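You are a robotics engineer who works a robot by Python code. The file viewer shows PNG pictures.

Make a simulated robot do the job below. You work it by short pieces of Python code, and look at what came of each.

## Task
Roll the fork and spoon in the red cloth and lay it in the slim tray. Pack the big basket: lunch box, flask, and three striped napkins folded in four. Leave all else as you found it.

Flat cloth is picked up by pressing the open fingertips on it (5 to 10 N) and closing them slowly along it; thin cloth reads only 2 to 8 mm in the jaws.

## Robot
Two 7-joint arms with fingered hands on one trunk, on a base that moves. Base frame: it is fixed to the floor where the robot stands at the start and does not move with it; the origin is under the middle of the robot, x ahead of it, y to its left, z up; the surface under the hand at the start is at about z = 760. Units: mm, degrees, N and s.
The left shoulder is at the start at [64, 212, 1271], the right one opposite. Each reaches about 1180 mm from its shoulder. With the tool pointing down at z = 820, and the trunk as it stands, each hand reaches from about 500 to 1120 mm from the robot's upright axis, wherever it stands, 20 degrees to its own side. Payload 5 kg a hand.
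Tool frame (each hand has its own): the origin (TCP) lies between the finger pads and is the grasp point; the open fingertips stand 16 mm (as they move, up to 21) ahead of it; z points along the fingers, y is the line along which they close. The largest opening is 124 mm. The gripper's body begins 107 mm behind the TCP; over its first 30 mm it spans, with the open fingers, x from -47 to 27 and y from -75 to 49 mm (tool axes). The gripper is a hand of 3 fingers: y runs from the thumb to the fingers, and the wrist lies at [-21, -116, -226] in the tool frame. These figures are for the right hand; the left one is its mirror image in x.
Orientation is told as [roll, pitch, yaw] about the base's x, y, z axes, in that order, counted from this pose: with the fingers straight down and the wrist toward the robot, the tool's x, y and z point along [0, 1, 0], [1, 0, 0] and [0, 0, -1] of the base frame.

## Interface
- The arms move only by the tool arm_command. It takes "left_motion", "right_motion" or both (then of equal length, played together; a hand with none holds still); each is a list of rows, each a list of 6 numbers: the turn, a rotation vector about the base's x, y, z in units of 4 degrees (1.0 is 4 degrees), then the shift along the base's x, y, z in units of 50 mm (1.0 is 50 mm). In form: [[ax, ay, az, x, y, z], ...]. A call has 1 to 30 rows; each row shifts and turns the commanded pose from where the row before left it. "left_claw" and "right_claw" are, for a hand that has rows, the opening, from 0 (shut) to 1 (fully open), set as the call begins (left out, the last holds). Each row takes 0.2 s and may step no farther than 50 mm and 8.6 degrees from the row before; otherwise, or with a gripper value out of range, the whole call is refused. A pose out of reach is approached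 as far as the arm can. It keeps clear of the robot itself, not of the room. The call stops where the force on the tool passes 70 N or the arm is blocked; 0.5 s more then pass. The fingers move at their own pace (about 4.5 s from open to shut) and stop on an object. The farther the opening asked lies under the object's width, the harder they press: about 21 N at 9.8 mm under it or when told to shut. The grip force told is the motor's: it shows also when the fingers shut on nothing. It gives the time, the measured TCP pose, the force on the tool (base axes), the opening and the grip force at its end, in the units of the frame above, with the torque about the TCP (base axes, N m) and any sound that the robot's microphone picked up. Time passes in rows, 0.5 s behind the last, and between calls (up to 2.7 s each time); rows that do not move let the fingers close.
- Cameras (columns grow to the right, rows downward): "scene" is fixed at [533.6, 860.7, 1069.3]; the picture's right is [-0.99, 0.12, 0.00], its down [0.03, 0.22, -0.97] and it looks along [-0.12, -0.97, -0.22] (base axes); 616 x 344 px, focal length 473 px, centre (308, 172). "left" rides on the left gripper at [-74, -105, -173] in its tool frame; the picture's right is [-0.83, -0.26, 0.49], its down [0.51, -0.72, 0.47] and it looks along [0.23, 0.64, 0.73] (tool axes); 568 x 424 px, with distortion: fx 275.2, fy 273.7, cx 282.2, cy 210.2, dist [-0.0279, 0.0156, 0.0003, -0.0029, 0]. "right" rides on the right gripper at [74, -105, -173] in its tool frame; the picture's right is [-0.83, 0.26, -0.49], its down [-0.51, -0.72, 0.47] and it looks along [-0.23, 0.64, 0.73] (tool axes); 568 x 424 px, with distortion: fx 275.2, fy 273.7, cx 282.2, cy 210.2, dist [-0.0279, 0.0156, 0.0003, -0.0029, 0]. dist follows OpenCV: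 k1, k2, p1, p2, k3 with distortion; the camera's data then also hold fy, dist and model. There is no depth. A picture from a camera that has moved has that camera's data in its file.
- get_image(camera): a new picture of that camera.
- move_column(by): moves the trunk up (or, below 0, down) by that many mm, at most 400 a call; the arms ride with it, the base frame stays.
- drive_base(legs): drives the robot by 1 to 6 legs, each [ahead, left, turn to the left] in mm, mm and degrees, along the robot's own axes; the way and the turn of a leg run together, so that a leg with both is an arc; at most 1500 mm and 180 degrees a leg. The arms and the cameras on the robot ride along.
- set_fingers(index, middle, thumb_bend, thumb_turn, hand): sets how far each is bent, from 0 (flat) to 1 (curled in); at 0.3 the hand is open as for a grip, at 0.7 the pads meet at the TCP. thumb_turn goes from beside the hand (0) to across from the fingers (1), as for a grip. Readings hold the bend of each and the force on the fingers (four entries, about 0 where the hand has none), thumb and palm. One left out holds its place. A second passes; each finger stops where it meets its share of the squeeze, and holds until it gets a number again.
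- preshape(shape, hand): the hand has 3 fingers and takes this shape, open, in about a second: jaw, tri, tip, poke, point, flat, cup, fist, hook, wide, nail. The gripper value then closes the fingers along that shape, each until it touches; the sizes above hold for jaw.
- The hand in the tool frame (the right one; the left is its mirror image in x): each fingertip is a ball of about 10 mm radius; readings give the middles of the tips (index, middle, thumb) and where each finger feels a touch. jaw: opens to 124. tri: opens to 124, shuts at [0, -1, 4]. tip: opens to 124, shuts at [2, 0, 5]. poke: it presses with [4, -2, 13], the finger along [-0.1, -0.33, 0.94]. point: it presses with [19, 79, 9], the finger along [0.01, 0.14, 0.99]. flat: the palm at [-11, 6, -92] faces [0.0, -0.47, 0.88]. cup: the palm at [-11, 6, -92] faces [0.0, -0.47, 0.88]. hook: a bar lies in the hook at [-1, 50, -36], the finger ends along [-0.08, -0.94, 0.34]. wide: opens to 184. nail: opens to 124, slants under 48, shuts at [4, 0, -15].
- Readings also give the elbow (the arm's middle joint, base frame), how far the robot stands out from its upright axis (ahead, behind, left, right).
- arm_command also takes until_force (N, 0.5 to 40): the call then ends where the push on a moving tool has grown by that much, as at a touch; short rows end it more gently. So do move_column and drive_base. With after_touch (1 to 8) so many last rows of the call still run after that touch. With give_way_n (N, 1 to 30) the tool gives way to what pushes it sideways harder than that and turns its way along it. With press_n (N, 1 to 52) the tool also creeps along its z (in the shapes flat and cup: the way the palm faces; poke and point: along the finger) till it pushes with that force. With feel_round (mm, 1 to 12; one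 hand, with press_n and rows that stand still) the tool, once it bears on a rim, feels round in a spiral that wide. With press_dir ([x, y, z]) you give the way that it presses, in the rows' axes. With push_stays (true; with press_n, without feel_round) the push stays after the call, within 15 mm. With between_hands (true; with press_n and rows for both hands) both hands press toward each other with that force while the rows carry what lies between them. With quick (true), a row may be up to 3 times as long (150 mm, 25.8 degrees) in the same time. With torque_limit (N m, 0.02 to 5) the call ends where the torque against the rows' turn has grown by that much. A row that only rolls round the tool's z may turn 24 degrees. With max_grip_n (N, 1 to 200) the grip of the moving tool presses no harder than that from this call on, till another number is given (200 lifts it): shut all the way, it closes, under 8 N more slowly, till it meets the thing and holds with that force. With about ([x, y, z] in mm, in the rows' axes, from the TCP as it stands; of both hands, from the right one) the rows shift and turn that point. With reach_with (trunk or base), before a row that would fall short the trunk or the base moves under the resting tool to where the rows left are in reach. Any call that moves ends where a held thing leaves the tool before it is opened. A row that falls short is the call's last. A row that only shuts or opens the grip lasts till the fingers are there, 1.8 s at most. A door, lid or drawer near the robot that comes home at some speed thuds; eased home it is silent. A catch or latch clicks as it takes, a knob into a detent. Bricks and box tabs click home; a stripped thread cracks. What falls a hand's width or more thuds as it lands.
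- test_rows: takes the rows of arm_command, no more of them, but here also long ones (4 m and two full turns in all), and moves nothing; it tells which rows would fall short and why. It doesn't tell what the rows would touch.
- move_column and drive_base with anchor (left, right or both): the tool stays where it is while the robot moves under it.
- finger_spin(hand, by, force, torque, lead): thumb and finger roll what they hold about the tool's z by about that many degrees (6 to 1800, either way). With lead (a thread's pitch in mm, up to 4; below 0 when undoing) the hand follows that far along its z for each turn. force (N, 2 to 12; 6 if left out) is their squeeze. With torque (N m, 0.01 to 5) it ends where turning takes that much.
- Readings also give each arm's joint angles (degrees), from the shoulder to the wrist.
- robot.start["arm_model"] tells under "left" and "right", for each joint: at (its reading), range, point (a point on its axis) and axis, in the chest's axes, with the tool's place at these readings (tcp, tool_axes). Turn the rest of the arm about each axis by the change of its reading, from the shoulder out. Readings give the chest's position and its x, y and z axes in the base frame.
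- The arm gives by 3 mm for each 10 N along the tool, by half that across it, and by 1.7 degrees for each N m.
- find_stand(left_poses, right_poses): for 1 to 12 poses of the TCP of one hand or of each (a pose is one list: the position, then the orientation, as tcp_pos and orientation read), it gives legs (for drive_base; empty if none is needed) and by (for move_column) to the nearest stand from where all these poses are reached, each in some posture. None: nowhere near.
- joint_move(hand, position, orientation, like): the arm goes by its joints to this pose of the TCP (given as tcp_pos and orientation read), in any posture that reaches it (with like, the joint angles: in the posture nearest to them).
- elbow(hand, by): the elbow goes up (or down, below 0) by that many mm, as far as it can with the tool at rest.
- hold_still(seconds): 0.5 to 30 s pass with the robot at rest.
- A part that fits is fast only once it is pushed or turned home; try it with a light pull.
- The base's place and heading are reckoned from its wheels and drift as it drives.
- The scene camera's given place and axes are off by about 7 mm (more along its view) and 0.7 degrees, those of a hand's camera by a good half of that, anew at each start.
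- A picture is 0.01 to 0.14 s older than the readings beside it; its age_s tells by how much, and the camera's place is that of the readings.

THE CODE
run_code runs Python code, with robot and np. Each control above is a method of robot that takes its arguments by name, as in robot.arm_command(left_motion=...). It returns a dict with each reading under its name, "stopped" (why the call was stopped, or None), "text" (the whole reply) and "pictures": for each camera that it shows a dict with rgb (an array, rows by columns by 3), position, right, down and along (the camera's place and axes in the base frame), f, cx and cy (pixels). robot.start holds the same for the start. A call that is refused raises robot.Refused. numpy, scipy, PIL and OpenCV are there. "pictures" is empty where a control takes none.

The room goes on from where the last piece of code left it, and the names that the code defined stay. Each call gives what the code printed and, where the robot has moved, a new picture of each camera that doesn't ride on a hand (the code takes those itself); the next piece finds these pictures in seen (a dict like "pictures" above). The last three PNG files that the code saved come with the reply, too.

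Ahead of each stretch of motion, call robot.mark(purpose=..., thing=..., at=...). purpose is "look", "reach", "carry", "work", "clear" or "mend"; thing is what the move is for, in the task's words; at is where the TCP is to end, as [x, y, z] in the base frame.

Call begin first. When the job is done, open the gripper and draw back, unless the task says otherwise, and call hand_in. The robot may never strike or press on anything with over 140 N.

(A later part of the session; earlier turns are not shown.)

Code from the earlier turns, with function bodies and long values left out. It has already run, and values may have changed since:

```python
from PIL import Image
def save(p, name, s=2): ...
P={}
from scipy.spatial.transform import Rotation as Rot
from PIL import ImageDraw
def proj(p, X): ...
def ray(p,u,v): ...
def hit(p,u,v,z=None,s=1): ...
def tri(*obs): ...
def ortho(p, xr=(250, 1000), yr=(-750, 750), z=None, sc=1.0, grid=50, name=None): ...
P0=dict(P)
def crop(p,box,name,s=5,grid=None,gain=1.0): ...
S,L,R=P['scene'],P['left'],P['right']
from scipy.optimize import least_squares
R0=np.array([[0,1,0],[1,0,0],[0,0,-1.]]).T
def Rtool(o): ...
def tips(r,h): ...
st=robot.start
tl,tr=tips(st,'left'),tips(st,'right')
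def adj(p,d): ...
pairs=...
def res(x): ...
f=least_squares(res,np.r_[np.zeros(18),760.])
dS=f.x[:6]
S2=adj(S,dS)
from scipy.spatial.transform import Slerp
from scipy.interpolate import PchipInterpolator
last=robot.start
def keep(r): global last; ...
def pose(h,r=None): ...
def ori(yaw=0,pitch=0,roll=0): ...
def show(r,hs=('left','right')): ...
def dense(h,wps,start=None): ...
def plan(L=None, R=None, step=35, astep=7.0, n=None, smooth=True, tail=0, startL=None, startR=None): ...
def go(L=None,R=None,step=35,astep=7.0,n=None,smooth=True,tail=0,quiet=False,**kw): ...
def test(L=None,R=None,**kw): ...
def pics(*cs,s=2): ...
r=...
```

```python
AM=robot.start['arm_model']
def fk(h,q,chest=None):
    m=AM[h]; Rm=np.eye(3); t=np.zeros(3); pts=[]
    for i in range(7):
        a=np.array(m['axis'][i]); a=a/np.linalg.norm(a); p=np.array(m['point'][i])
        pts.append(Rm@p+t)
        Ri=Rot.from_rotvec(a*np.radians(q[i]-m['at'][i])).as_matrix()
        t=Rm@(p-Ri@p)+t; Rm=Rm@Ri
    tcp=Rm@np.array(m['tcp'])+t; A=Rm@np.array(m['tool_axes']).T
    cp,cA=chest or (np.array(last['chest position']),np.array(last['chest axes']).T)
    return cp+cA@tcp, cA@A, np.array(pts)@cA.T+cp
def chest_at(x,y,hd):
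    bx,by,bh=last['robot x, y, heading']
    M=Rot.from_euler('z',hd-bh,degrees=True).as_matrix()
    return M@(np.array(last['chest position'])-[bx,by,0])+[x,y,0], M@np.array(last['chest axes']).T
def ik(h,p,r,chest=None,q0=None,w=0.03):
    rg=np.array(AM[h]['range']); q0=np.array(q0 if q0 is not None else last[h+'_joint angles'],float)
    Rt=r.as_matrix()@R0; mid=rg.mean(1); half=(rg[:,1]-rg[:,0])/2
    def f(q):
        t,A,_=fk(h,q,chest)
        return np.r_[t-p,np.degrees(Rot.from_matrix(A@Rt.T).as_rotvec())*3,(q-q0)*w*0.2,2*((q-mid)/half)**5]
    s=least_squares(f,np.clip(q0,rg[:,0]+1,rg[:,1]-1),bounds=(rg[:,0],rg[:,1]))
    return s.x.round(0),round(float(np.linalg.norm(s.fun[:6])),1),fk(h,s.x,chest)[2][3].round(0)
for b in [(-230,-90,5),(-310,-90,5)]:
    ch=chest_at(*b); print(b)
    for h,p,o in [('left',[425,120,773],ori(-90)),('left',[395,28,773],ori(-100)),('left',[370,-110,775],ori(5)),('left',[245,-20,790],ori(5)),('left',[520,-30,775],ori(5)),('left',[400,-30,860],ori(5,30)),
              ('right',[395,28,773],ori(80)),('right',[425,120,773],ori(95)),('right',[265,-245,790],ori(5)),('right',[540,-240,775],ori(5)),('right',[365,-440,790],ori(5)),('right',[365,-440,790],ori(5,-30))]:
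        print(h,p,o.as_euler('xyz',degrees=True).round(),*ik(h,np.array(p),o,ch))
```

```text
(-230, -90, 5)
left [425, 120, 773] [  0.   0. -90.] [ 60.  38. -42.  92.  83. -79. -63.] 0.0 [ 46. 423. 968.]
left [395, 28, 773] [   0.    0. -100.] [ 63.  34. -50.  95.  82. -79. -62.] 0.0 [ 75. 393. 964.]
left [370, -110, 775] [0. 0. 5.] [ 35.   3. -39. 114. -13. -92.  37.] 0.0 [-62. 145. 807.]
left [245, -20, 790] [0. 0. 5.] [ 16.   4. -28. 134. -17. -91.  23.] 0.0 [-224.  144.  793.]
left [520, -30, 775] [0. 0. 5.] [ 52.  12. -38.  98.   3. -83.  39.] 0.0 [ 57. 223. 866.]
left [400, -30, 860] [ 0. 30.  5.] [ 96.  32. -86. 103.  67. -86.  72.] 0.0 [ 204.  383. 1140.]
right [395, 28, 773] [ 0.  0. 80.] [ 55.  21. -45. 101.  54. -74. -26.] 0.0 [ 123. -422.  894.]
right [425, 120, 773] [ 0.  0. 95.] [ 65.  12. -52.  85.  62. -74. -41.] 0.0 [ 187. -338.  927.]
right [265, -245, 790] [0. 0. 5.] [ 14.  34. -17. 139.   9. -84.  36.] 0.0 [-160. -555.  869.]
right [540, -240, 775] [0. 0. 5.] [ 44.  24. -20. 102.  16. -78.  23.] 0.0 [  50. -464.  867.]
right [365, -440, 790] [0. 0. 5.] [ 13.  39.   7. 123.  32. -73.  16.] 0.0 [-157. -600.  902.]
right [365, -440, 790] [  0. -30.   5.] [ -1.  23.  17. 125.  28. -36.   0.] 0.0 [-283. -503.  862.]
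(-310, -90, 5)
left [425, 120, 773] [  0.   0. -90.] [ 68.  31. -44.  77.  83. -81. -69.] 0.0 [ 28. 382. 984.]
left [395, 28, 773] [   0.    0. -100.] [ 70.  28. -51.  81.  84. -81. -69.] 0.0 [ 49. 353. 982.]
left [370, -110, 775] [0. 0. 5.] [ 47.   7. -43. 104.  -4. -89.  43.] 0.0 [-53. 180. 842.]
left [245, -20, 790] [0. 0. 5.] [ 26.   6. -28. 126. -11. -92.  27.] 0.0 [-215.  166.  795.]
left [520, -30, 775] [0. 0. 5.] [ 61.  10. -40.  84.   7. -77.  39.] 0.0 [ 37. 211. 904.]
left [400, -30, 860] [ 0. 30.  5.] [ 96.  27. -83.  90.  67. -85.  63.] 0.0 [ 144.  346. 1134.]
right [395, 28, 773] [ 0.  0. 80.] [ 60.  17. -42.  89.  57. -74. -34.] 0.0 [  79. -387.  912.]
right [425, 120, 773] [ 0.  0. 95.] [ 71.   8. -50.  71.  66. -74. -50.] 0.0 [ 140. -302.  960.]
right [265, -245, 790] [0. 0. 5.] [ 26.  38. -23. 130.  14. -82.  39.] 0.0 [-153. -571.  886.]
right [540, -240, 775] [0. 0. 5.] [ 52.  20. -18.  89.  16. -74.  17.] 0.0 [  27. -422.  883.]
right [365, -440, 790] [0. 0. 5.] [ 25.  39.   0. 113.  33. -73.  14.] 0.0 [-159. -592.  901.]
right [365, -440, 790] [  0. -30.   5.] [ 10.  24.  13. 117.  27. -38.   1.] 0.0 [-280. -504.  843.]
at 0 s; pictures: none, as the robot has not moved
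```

```python
robot.mark(purpose='reach',thing='spoon',at=[235,335,908])
r=keep(robot.drive_base(legs=[[-290,-75,5]])); show(r); print(r['text'])
pics('left','right','scene')
P1=dict(P)
```

```text
t 2.7 stopped: None base [-282.5, -84.6, 4.5]
  left [238.1, 335.4, 907.4] [0.0, -0.5, 4.4] F [-0.1, 0.0, -0.3] w 123.5 grip 0.1 ff [0.1, 0.1, 0.1, 0.0, 0.0, 0.0] 
     q [22.7, 32.7, 13.3, 132.0, 33.7, -92.9, 12.5] elb [-237.1, 397.0, 872.1]
  right [393.3, -233.1, 886.0] [-0.2, 0.0, 4.3] F [0.7, 0.1, 0.1] w 123.8 grip 0.1 ff [0.0, 0.0, 0.0, 0.0, 0.0, 0.1] 
     q [39.6, 13.2, -7.4, 121.8, 9.2, -98.2, 13.3] elb [-41.0, -383.9, 829.9]
clock: 2.7
left_tcp_pos: [238.1, 335.4, 907.4]
left_orientation: [0.0, -0.5, 4.4]
left_contact_force: [-0.1, 0.0, -0.3]
left_ft_torque: [0.0, -0.04, 0.01]
left_width: 123.5
left_finger_force: 0.1
left_shape: jaw
left_bend: [0.3, 0.3, 0.3, 0.97]
left_finger forces: [0.1, 0.1, 0.1, 0.0, 0.0, 0.0]
left_fingertips: [[-8.6, 71.0, 3.9], [15.9, 71.0, 4.7], [0.4, -72.6, 1.5]]
left_joint angles: [22.7, 32.7, 13.3, 132.0, 33.7, -92.9, 12.5]
left_elbow: [-237.1, 397.0, 872.1]
right_tcp_pos: [393.3, -233.1, 886.0]
right_orientation: [-0.2, 0.0, 4.3]
right_contact_force: [0.7, 0.1, 0.1]
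right_ft_torque: [-0.01, 0.12, 0.0]
right_width: 123.8
right_finger_force: 0.1
right_shape: jaw
right_bend: [0.3, 0.3, 0.3, 0.97]
right_finger forces: [0.0, 0.0, 0.0, 0.0, 0.0, 0.1]
right_fingertips: [[8.5, 71.1, 3.8], [-16.2, 72.3, 5.3], [-0.2, -71.9, 2.5]]
right_joint angles: [39.6, 13.2, -7.4, 121.8, 9.2, -98.2, 13.3]
right_elbow: [-41.0, -383.9, 829.9]
trunk travel left (down, up): [-463.0, 100.0]
robot x, y, heading: [-282.5, -84.6, 4.5]
stands out: [760.0, 260.0, 570.0, 390.0]
chest position: [-240.3, -82.4, 1279.3]
chest axes: [[0.9081, 0.0721, -0.4124], [-0.0792, 0.9969, -0.0001], [0.4111, 0.0328, 0.911]]
at 3 s; pictures: scene, left.png, right.png, scene.png
```

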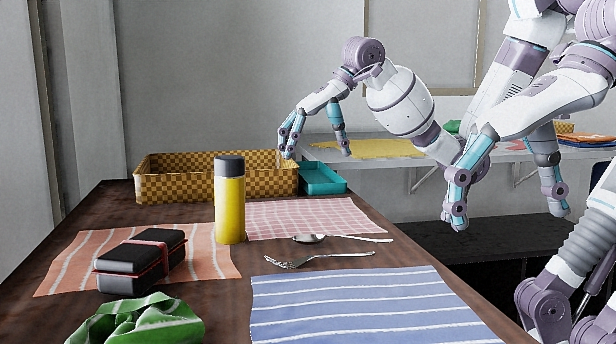

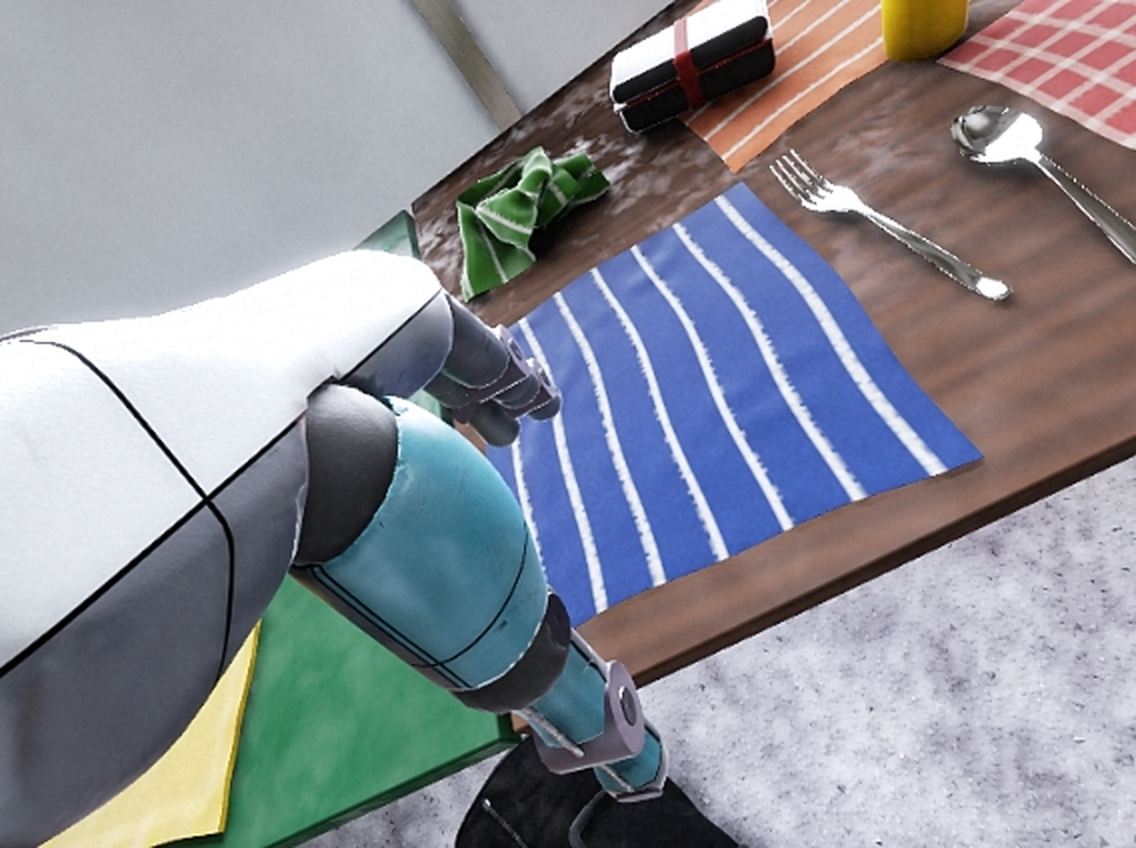

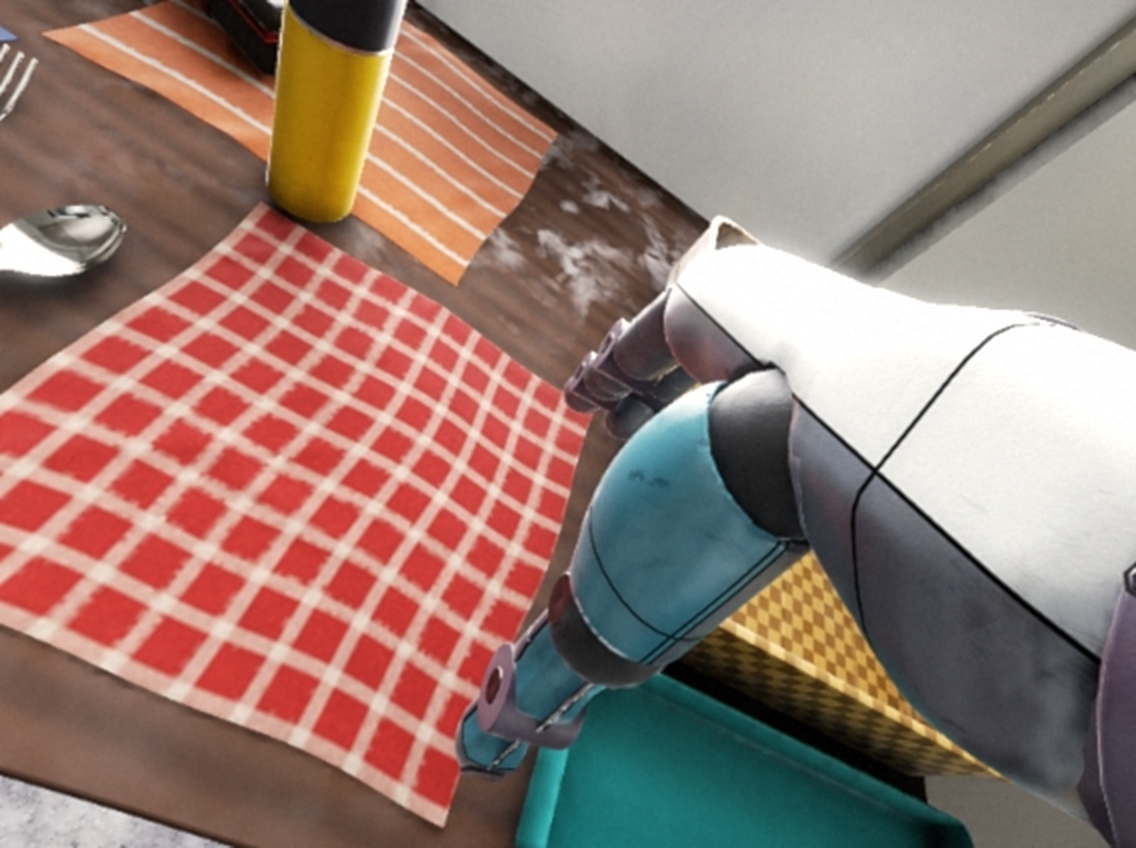

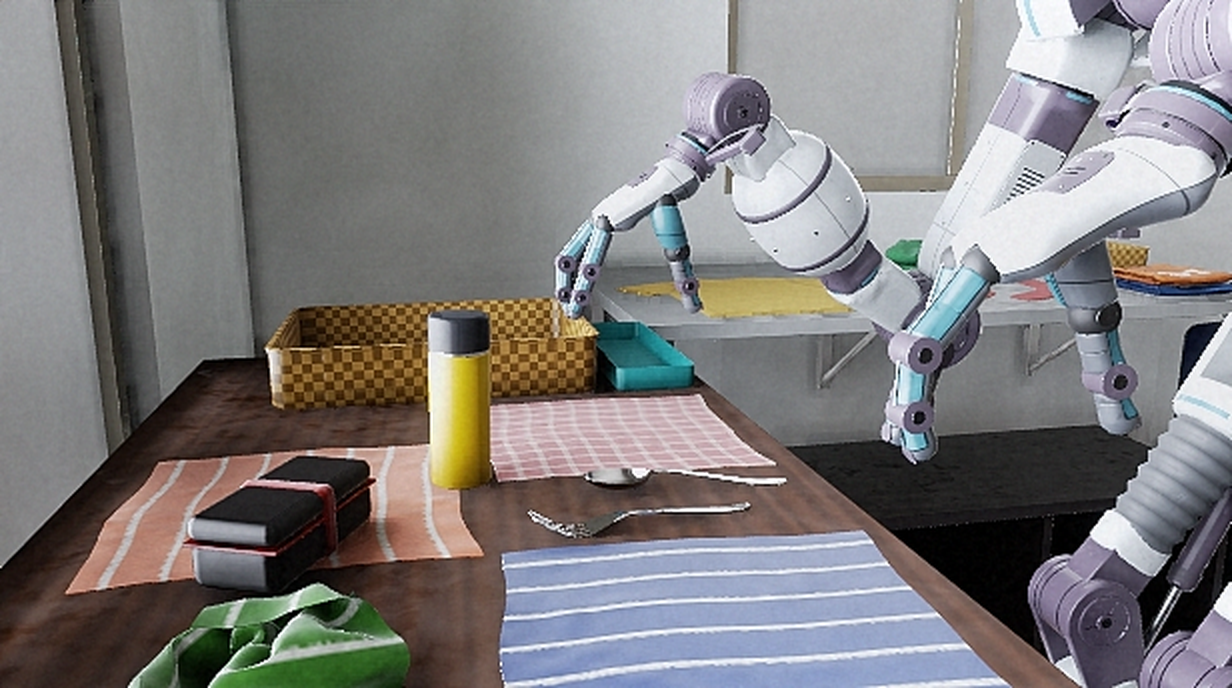

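```python
ZT=761
ortho(P['left'],xr=(180,680),yr=(-200,520),sc=2,name='a.png')
ortho(P['right'],xr=(180,680),yr=(-620,150),sc=2,name='b.png')
crop(P['scene'],(120,135,400,275),'c.png',5,20,1.3)
```

```text
at 3 s; pictures: a.png, b.png, c.png
```

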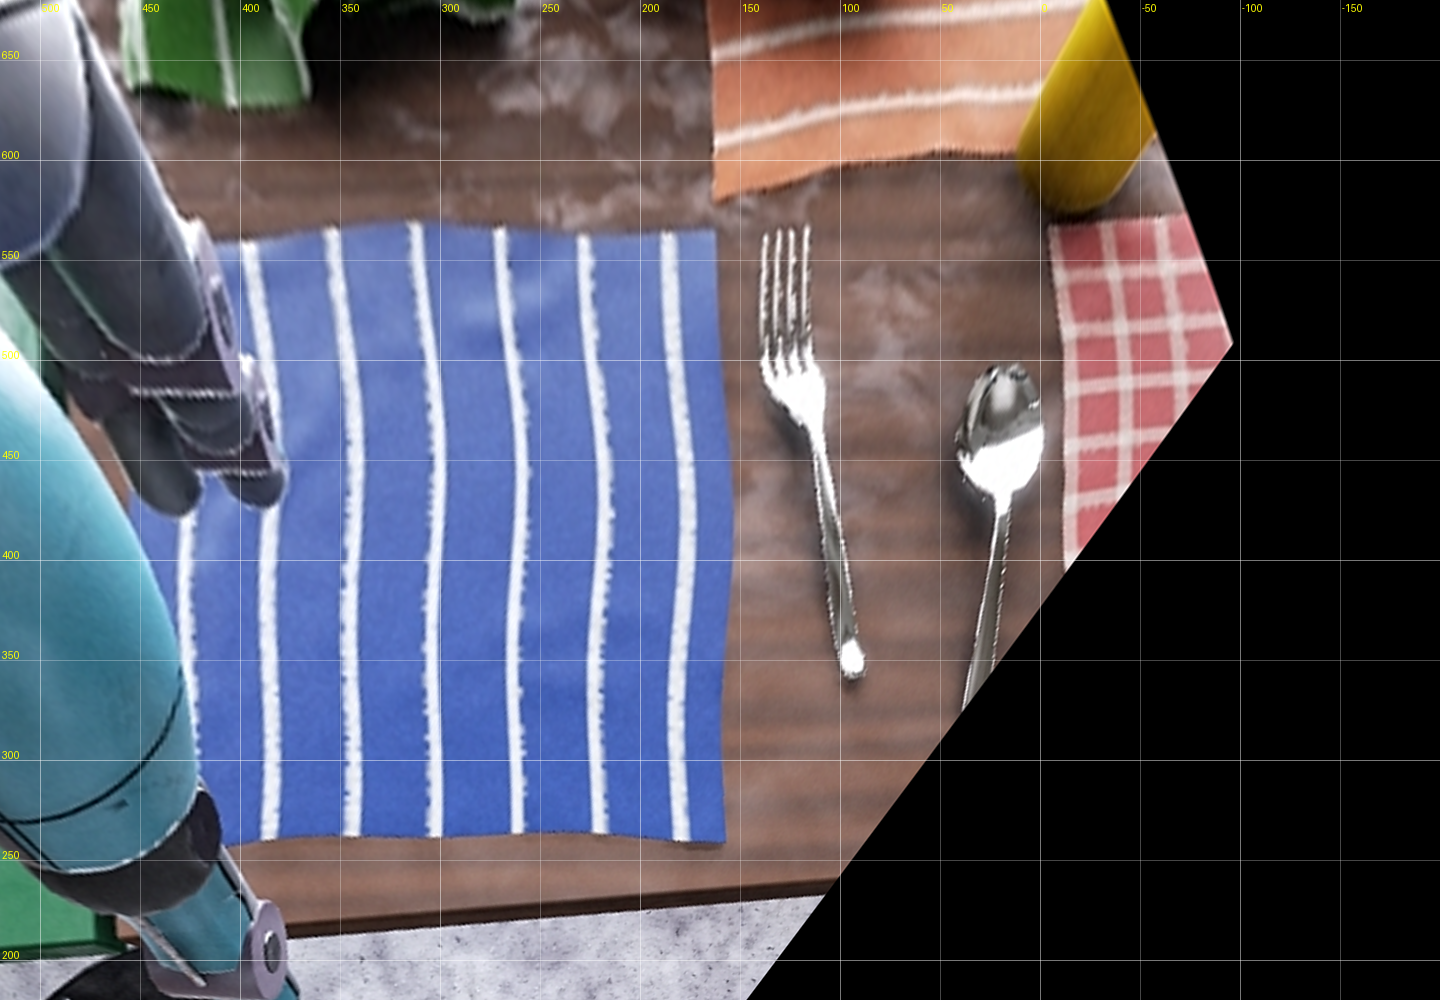

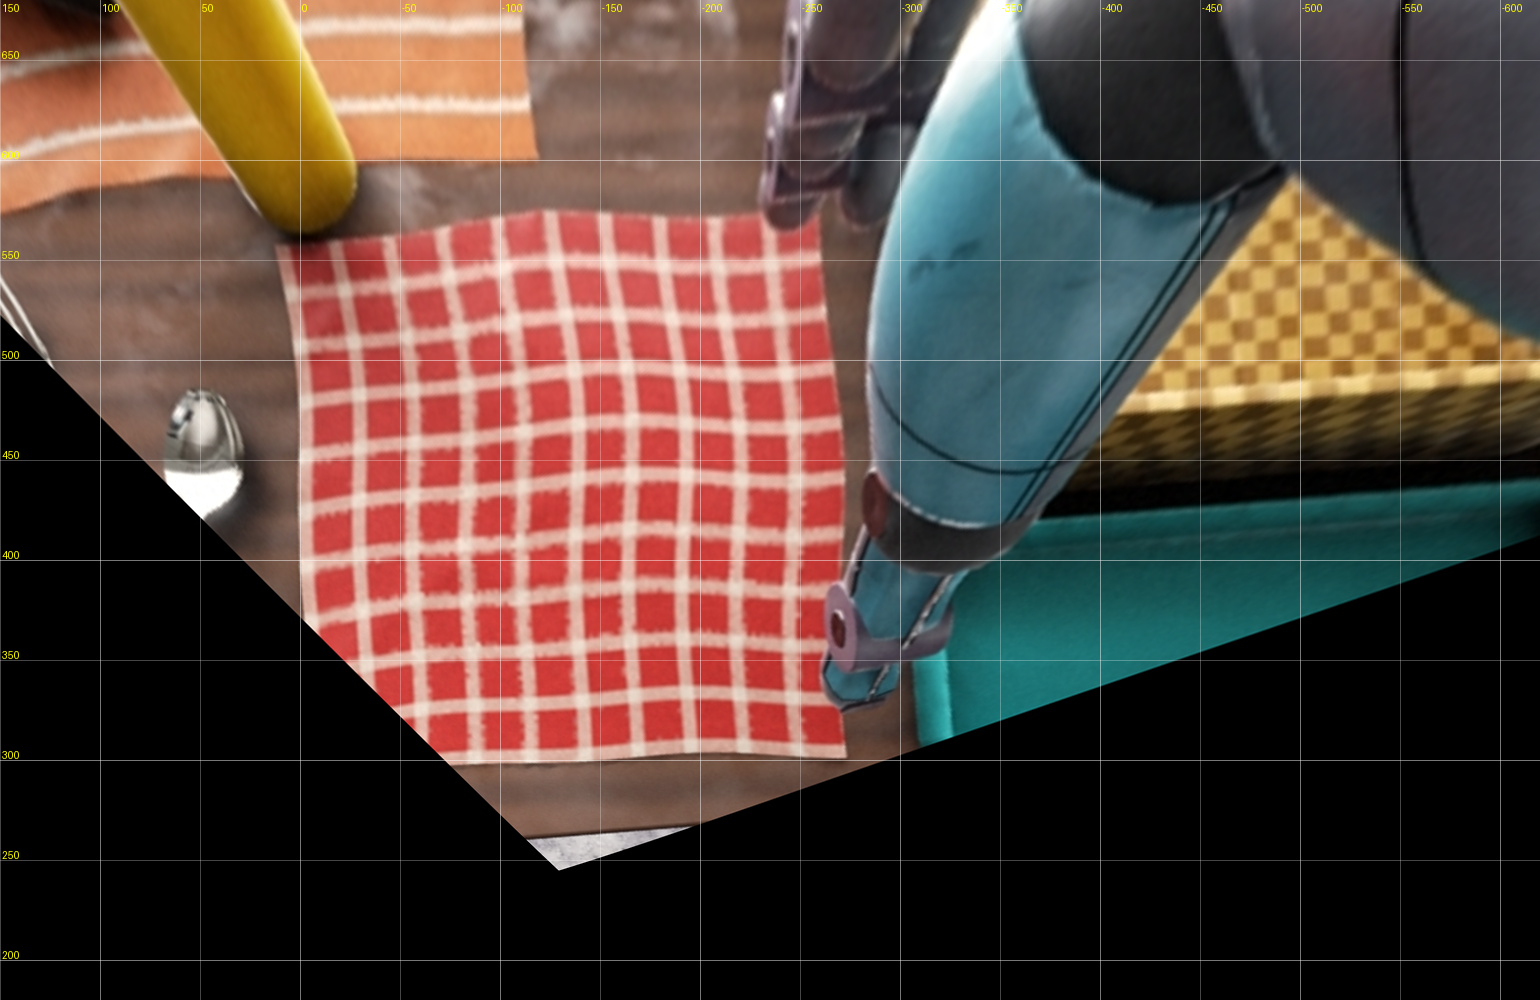

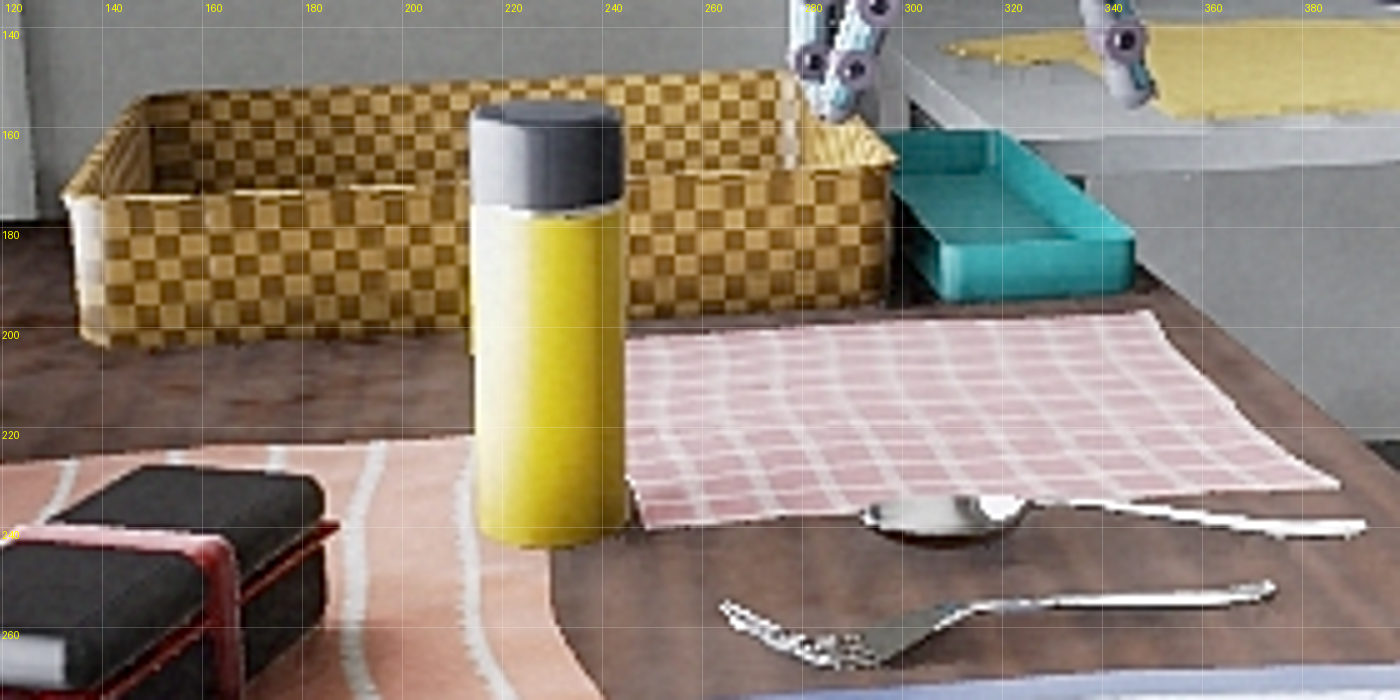

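```python
RAW={'L0':P0['left'],'R0':P0['right'],'L1':P1['left'],'R1':P1['right'],'S':P0['scene']}
STAND={'L0':0,'R0':0,'L1':1,'R1':1,'S':0}
OBS={
'o_nl':{'L0':(1043,422),'L1':(735,173),'R1':(44,35),'S':(483,554.4)},
'o_fl':{'L0':(728,192),'S':(65.6,593.6)},
'o_fr':{'R0':(444,265),'R1':(558,135),'S':(158,461.6)},
'o_nr':{'R0':(233,659),'R1':(455,287)},
'b_fr':{'L0':(1070,444),'L1':(742,182),'S':(501.4,553.6),'R1':(16,37)},
'b_nr':{'L1':(984,459),'S':(865,530.4)},
'r_fl':{'L1':(937,61),'R1':(262,203),'S':(498,480.4)},
'r_nr':{'R1':(444,827),'S':(700,394)},
's1':{'L0':(1020,468),'L1':(718,198),'S':(503,566)},'s2':{'L0':(942,512),'L1':(676,225),'S':(506,590)},'s3':{'L0':(865,544),'L1':(636,248),'S':(504,618)},
's4':{'L0':(788,576),'L1':(594,270),'S':(500,651)},'s5':{'L0':(727,612),'L1':(557,295)},
'n1':{'L1':(938,473),'S':(872,542)},'n2':{'L1':(858,499),'S':(888,564)},'n3':{'L1':(787,528),'S':(911,588)},'n4':{'L1':(723,558),'S':(939,615)},
}
def adjc(p,d):  # correction in the camera's own axes
    q=dict(p); A=np.array([p['right'],p['down'],p['along']],float).T
    B=A@Rot.from_rotvec(np.radians(d[3:6])).as_matrix()
    q['position']=np.array(p['position'])+A@d[:3]; q['right'],q['down'],q['along']=B.T
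    return q
def drift(p,d,c=(400,0,0)):
    q=dict(p); M=Rot.from_euler('z',d[2],degrees=True).as_matrix(); c=np.array(c,float)
    q['position']=M@(np.array(p['position'])-c)+c+[d[0],d[1],0]
    for k in ['right','down','along']: q[k]=M@np.array(p[k])
    return q
def BA():
    global dL,dR,dSc,ZT,XY,dB
    names=list(OBS); views=list(RAW)
    X0=[]
    for n in names:
        v=[k for k in OBS[n] if k!='S'][0]; X0.append(hit(RAW[v],*OBS[n][v],s=2)[:2])
    def cams(x):
        o={}
        for i,v in enumerate(views):
            c=adjc(RAW[v],x[0:6] if v[0]=='L' else x[6:12] if v[0]=='R' else x[12:18])
            if STAND[v]==0: c=drift(c,x[18:21])
            if v!='S': c['position']=c['position']+x[22+3*i:25+3*i]
            o[v]=c
        return o
    k=22+3*len(views)
    def res(x):
        C=cams(x); o=[]
        for i,n in enumerate(names):
            X=np.r_[x[k+2*i:k+2*i+2],x[21]]
            for v,uv in OBS[n].items(): o+=list((proj(C[v],X)*2-uv)/1.5)
        o+=list(x[0:3]/4)+list(x[3:6]/.45)+list(x[6:9]/4)+list(x[9:12]/.45)+list(x[12:15]/7)+list(x[15:18]/.7)+list(x[18:20]/4)+[x[20]/.4,(x[21]-ZT0)/ZS]+list(x[22:k]/1.5)
        return np.array(o)
    f=least_squares(res,np.r_[np.zeros(21),761.,np.zeros(k-22),np.ravel(X0)],loss='soft_l1')
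    x=f.x; dL,dR,dSc,dB,ZT=x[0:6],x[6:12],x[12:18],x[18:21],x[21]
    XY={n:x[k+2*i:k+2*i+2].round(1) for i,n in enumerate(names)}
    print('L',dL.round(2),'R',dR.round(2),'S',dSc.round(2),'B',dB.round(2),'z',round(ZT,1),'rms',np.sqrt((f.fun**2).mean()).round(2),'max',np.abs(f.fun).max().round(1))
    return cams(x)
ZT0,ZS=761,5
C=BA(); print(XY)
def pics(*cs,s=2,tag=None):
    for c in cs:
        raw=robot.get_image(camera=c)['pictures'][c]
        P[c+'_raw']=raw
        P[c]=adjc(raw,dL) if c=='left' else adjc(raw,dR) if c=='right' else drift(adjc(raw,dSc),dB)
        if s: save(P[c],c+'.png',s)
_ortho=ortho
def ortho(p,*a,**k):
    q=dict(p); q['cx']=p['cx']-.5; q['cy']=p['cy']-.5
    return _ortho(q,*a,**k)
pics('left','right','scene',s=0)
l,r_,s=P['left'],P['right'],P['scene']
def T2(*o): 
    X,e=tri(*[(p,u/2,v/2) for p,u,v in o]); return X.round(1),np.round(e,1)
print('spoon tip',T2((l,966,110),(r_,119,213),(s,585,474.5)))
print('spoon neck',T2((l,1033,155),(s,652,470)))
print('fork neck',T2((l,862,208),(s,626,513)))
print('fork end',T2((l,1009,295),(s,749,505)))
print('fork tip',T2((l,781,158),(s,529,513)))
print('spoon end',hit(s,786,481,z=ZT+3,s=2))
for n,uv in {'basket fl bottom':(272,408),'basket nl bottom':(595,391),'tray fl':(616,389),'tray nl':(692,386)}.items(): print(n,hit(s,*uv,s=2).round())
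```

```text
L [ 0.56  1.51  5.25 -0.54 -0.2   0.1 ] R [ 1.23  1.58 -3.1   0.01 -0.31 -0.22] S [-6.66 -2.13 -1.52  1.02 -0.42  0.04] B [-0.23 -2.72 -0.24] z 762.3 rms 0.41 max 1.5
{'o_nl': array([563.9, 170.5]), 'o_fl': array([854.7, 198.9]), 'o_fr': array([889.1, -91.5]), 'o_nr': array([ 595.5, -118.9]), 'b_fr': array([548.4, 171.1]), 'b_nr': array([254.6, 164.8]), 'r_fl': array([551.6,  10.5]), 'r_nr': array([ 298.4, -275. ]), 's1': array([548.3, 194.1]), 's2': array([546. , 234.8]), 's3': array([548.1, 274.2]), 's4': array([550.8, 316.3]), 's5': array([547.8, 355.4]), 'n1': array([257., 186.]), 'n2': array([260.6, 226.1]), 'n3': array([260.6, 266.3]), 'n4': array([258.6, 306. ])}
spoon tip (array([472.7,  38.3, 775.7]), array([0.3, 0.2, 0.4]))
spoon neck (array([409.7,  39.2, 776.2]), array([1.2, 1.2]))
fork neck (array([445.6, 124. , 770.7]), array([0.4, 0.4]))
fork end (array([334.8, 100.5, 763.6]), array([0.3, 0.3]))
fork tip (array([526.1, 143.1, 782.1]), array([1., 1.]))
spoon end [286.55910883  51.72259632 765.32615058]
basket fl bottom [ 821. -278.  762.]
basket nl bottom [ 428. -307.  762.]
tray fl [ 401. -314.  762.]
tray nl [ 300. -316.  762.]
at 3 s; pictures: none, as the robot has not moved
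```

```python
robot.mark(purpose='reach',thing='spoon',at=[393,41,780])
r=go(R=[((393,-60,872),ori(55)),((393,41,815),ori(86))],right_claw=0.22,step=32,astep=6)
print(r['right_fingertips'])
pics('right','left',s=2)
```

```text
t 6.1 stopped: None base [-282.7, -84.6, 4.5]
  right [392.3, 40.8, 815.5] [-0.2, -0.2, 86.1] F [0.7, 0.7, 0.5] w 26.8 grip 0.0 ff [0.0, 0.0, 0.1, 0.0, 0.0, 0.0] 
     q [58.0, 11.7, -34.7, 92.7, 54.2, -85.0, -39.5] elb [86.1, -346.0, 894.0]
[[8.1, 23.2, 4.7], [-15.3, 23.2, 4.7], [0.0, -23.7, 3.9]]
at 6 s; pictures: scene, right.png, left.png
```

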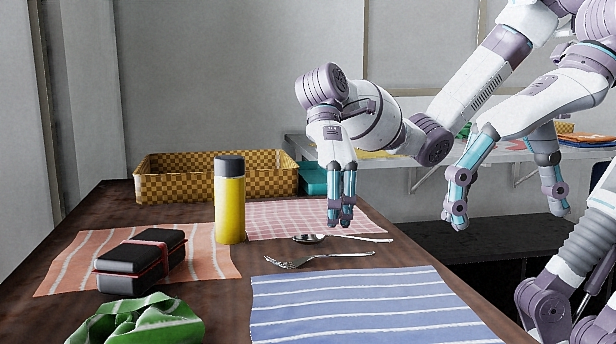

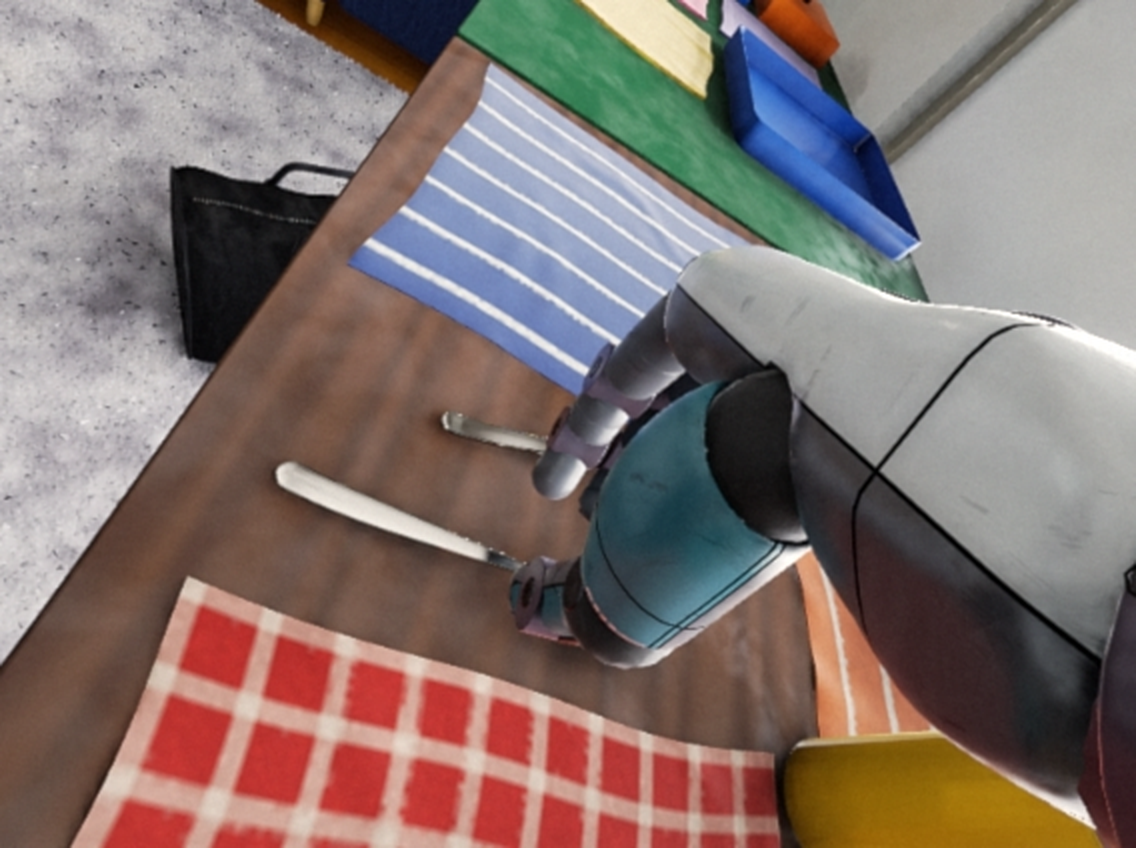

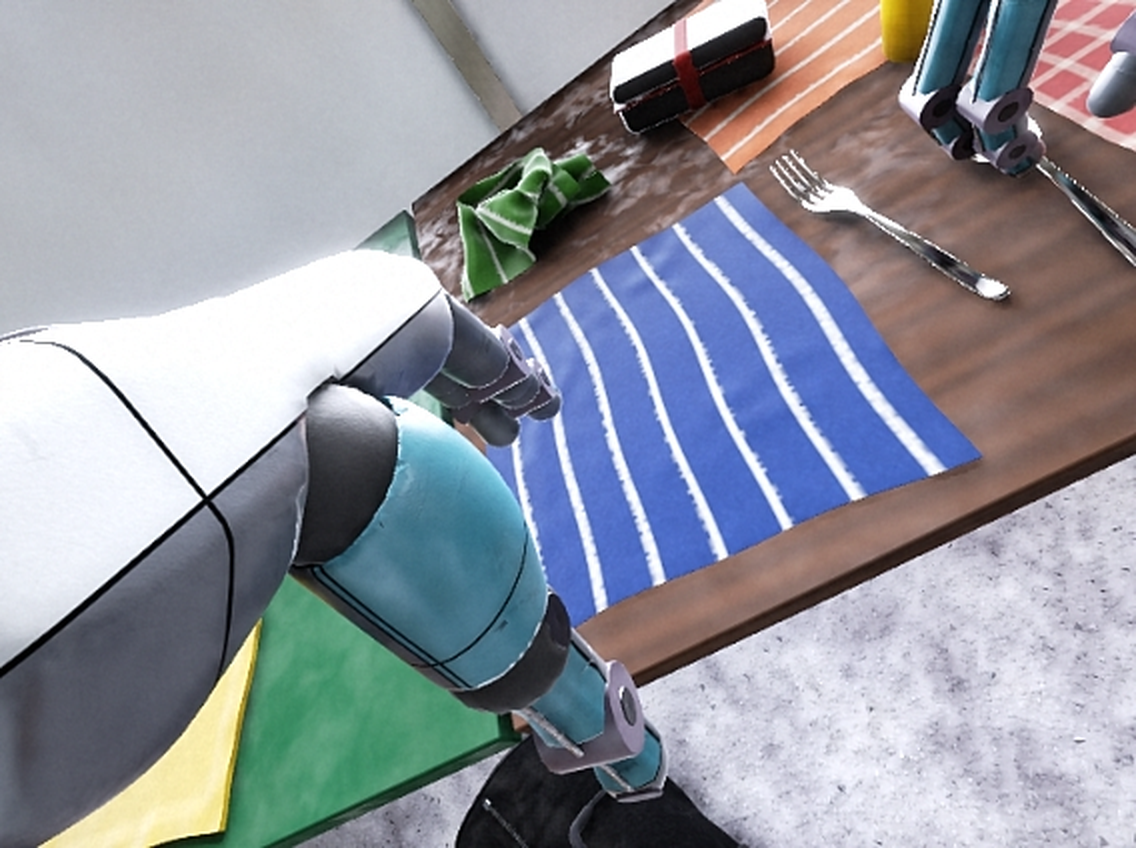

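```python
r2=P['right']; RAW['R2']=P['right_raw']; STAND['R2']=1
OBS['b_nr']['R2']=(348,264); OBS['n1']['R2']=(366,241); OBS['n2']['R2']=(400,210); OBS['n3']['R2']=(427,178); OBS['n4']['R2']=(447,149)
OBS['r_fl']['R2']=(774,754); OBS['r_nl']={'R2':(189,576),'S':(775,464)}
C=BA(); print(XY); r2=C['R2']; l=C['L1']; s=C['S']
print('spoon end',T2((r2,277,471),(s,786,481)))
print('fork end',T2((r2,442,419),(l,1010,295),(s,749,505)))
for z in (770,773,776): print(z,hit(r2,500,560,z=z,s=2).round(1),hit(l,1060,178,z=z,s=2).round(1),hit(s,680,472,z=z,s=2).round(1), '| fork',hit(r2,535,443,z=z,s=2).round(1),hit(l,925,247,z=z,s=2).round(1),hit(s,680,510.5,z=z,s=2).round(1))
crop(P['left'],(430,10,568,160),'a.png',6,20)
```

```text
L [ 1.88 -1.32  5.06 -0.61 -0.34  0.  ] R [ 4.28  1.46 -0.09  0.15 -0.29 -0.06] S [-8.7  -3.33 -3.14  0.99 -0.48 -0.04] B [ 1.1  -1.91 -0.34] z 761.7 rms 0.48 max 1.4
{'o_nl': array([568.5, 168.8]), 'o_fl': array([860.6, 197.6]), 'o_fr': array([895.1, -94.4]), 'o_nr': array([ 600.2, -121.3]), 'b_fr': array([553. , 169.3]), 'b_nr': array([257.9, 161.9]), 'r_fl': array([556.4,   8.3]), 'r_nr': array([ 301.9, -277.2]), 's1': array([552.8, 192.4]), 's2': array([550.5, 233.3]), 's3': array([552.6, 272.8]), 's4': array([555.3, 315.2]), 's5': array([552.1, 354.5]), 'n1': array([259.3, 183.5]), 'n2': array([263. , 223.4]), 'n3': array([263.2, 264.1]), 'n4': array([261.4, 304.2]), 'r_nl': array([281.6,  -7.5])}
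spoon end (array([286.6,  40.5, 761.7]), array([0.2, 0.2]))
fork end (array([337.5,  98.3, 763.3]), array([0.6, 0.4, 0.6]))
770 [384.9  40.8 770. ] [390.8  36.9 770. ] [385.7  26.4 770. ] | fork [384.2 107.1 770. ] [391.7 113.  770. ] [403.6 120.4 770. ]
773 [383.9  39.5 773. ] [388.4  39.  773. ] [387.3  34.7 773. ] | fork [383.2 104.8 773. ] [389.3 114.4 773. ] [405.1 127.7 773. ]
776 [383.   38.1 776. ] [386.   41.2 776. ] [388.9  42.9 776. ] | fork [382.3 102.6 776. ] [386.8 115.7 776. ] [406.5 135.  776. ]
at 6 s; pictures: a.png
```

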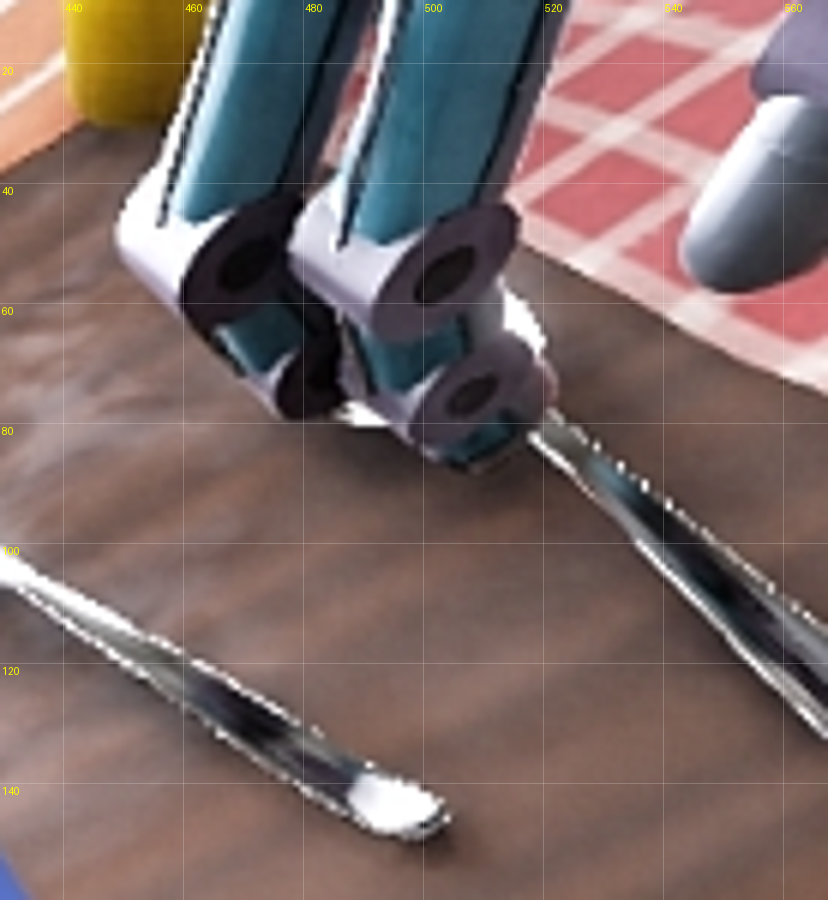

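```python
robot.mark(purpose='reach',thing='spoon',at=[389,39.5,777])
r=go(R=[((389.5,39.5,790),ori(89)),((389,39.5,770),ori(89))],step=[13,5],until_force=3)
print(r['text'][:300])
```

```text
t 8.6 stopped: stopped in row 6 (right hand): the force on the tool changed by as much as was asked; the commanded pose now lies on the row's line, as far along as the tool got base [-282.6, -84.6, 4.5]
  right [389.0, 39.2, 776.6] [0.4, 0.2, 88.9] F [-0.1, 0.0, 0.2] w 27.0 grip 0.1 ff [0.0, 0.0, 0.0, 0.0, 0.4, 0.0] 
     q [56.9, 11.8, -35.8, 89.3, 55.4, -83.1, -44.3] elb [78.1, -347.1, 889.1]
clock: 8.6
left_tcp_pos: [237.6, 335.1, 907.8]
left_orientation: [0.0, -0.5, 4.4]
left_contact_force: [-0.2, -0.2, -0.1]
left_ft_torque: [0.03, -0.04, 0.02]
left_width: 123.5
left_finger_force: 0.2
left_shape: jaw
left_bend: [0.3, 0.3, 0.3, 0.97]
left_finger forces: [0.0, 0.0, 0.0, 0.0, 0.0, 0.0]
le
at 9 s; pictures: scene
```

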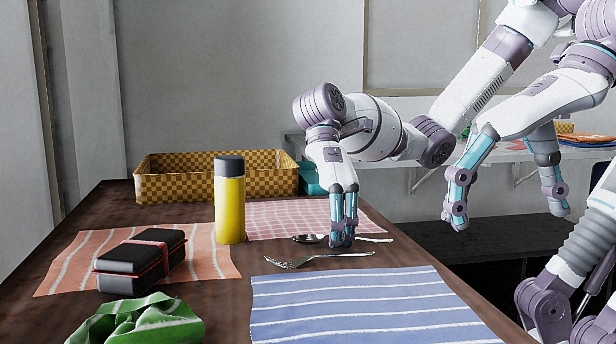

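```python
Z6=[0.]*6
r=keep(robot.arm_command(right_motion=[[0,0,0,0,0,0.01]]+[Z6]*4,right_claw=0,max_grip_n=12)); show(r,['right']); print(r['right_fingertips'])
if r['right_width']>3:
    robot.mark(purpose='carry',thing='spoon',at=[385,-155,780])
    r=go(R=[(389,39,790),(389,30,815)],step=[8,14])
pics('right','left','scene')
```

```text
t 11.2 stopped: None base [-282.7, -84.6, 4.5]
  right [389.1, 39.2, 776.3] [0.4, 0.1, 88.9] F [0.1, -0.2, 0.0] w 0.0 grip 12.3 ff [0.0, 0.0, 0.0, 0.0, 0.1, 0.1] 
     q [56.9, 11.8, -35.8, 89.3, 55.4, -83.0, -44.3] elb [78.1, -347.1, 889.1]
[[8.9, 6.9, 3.6], [-16.1, 5.9, 3.8], [0.1, -5.8, 1.3]]
at 11 s; pictures: scene, right.png, left.png, scene.png
```

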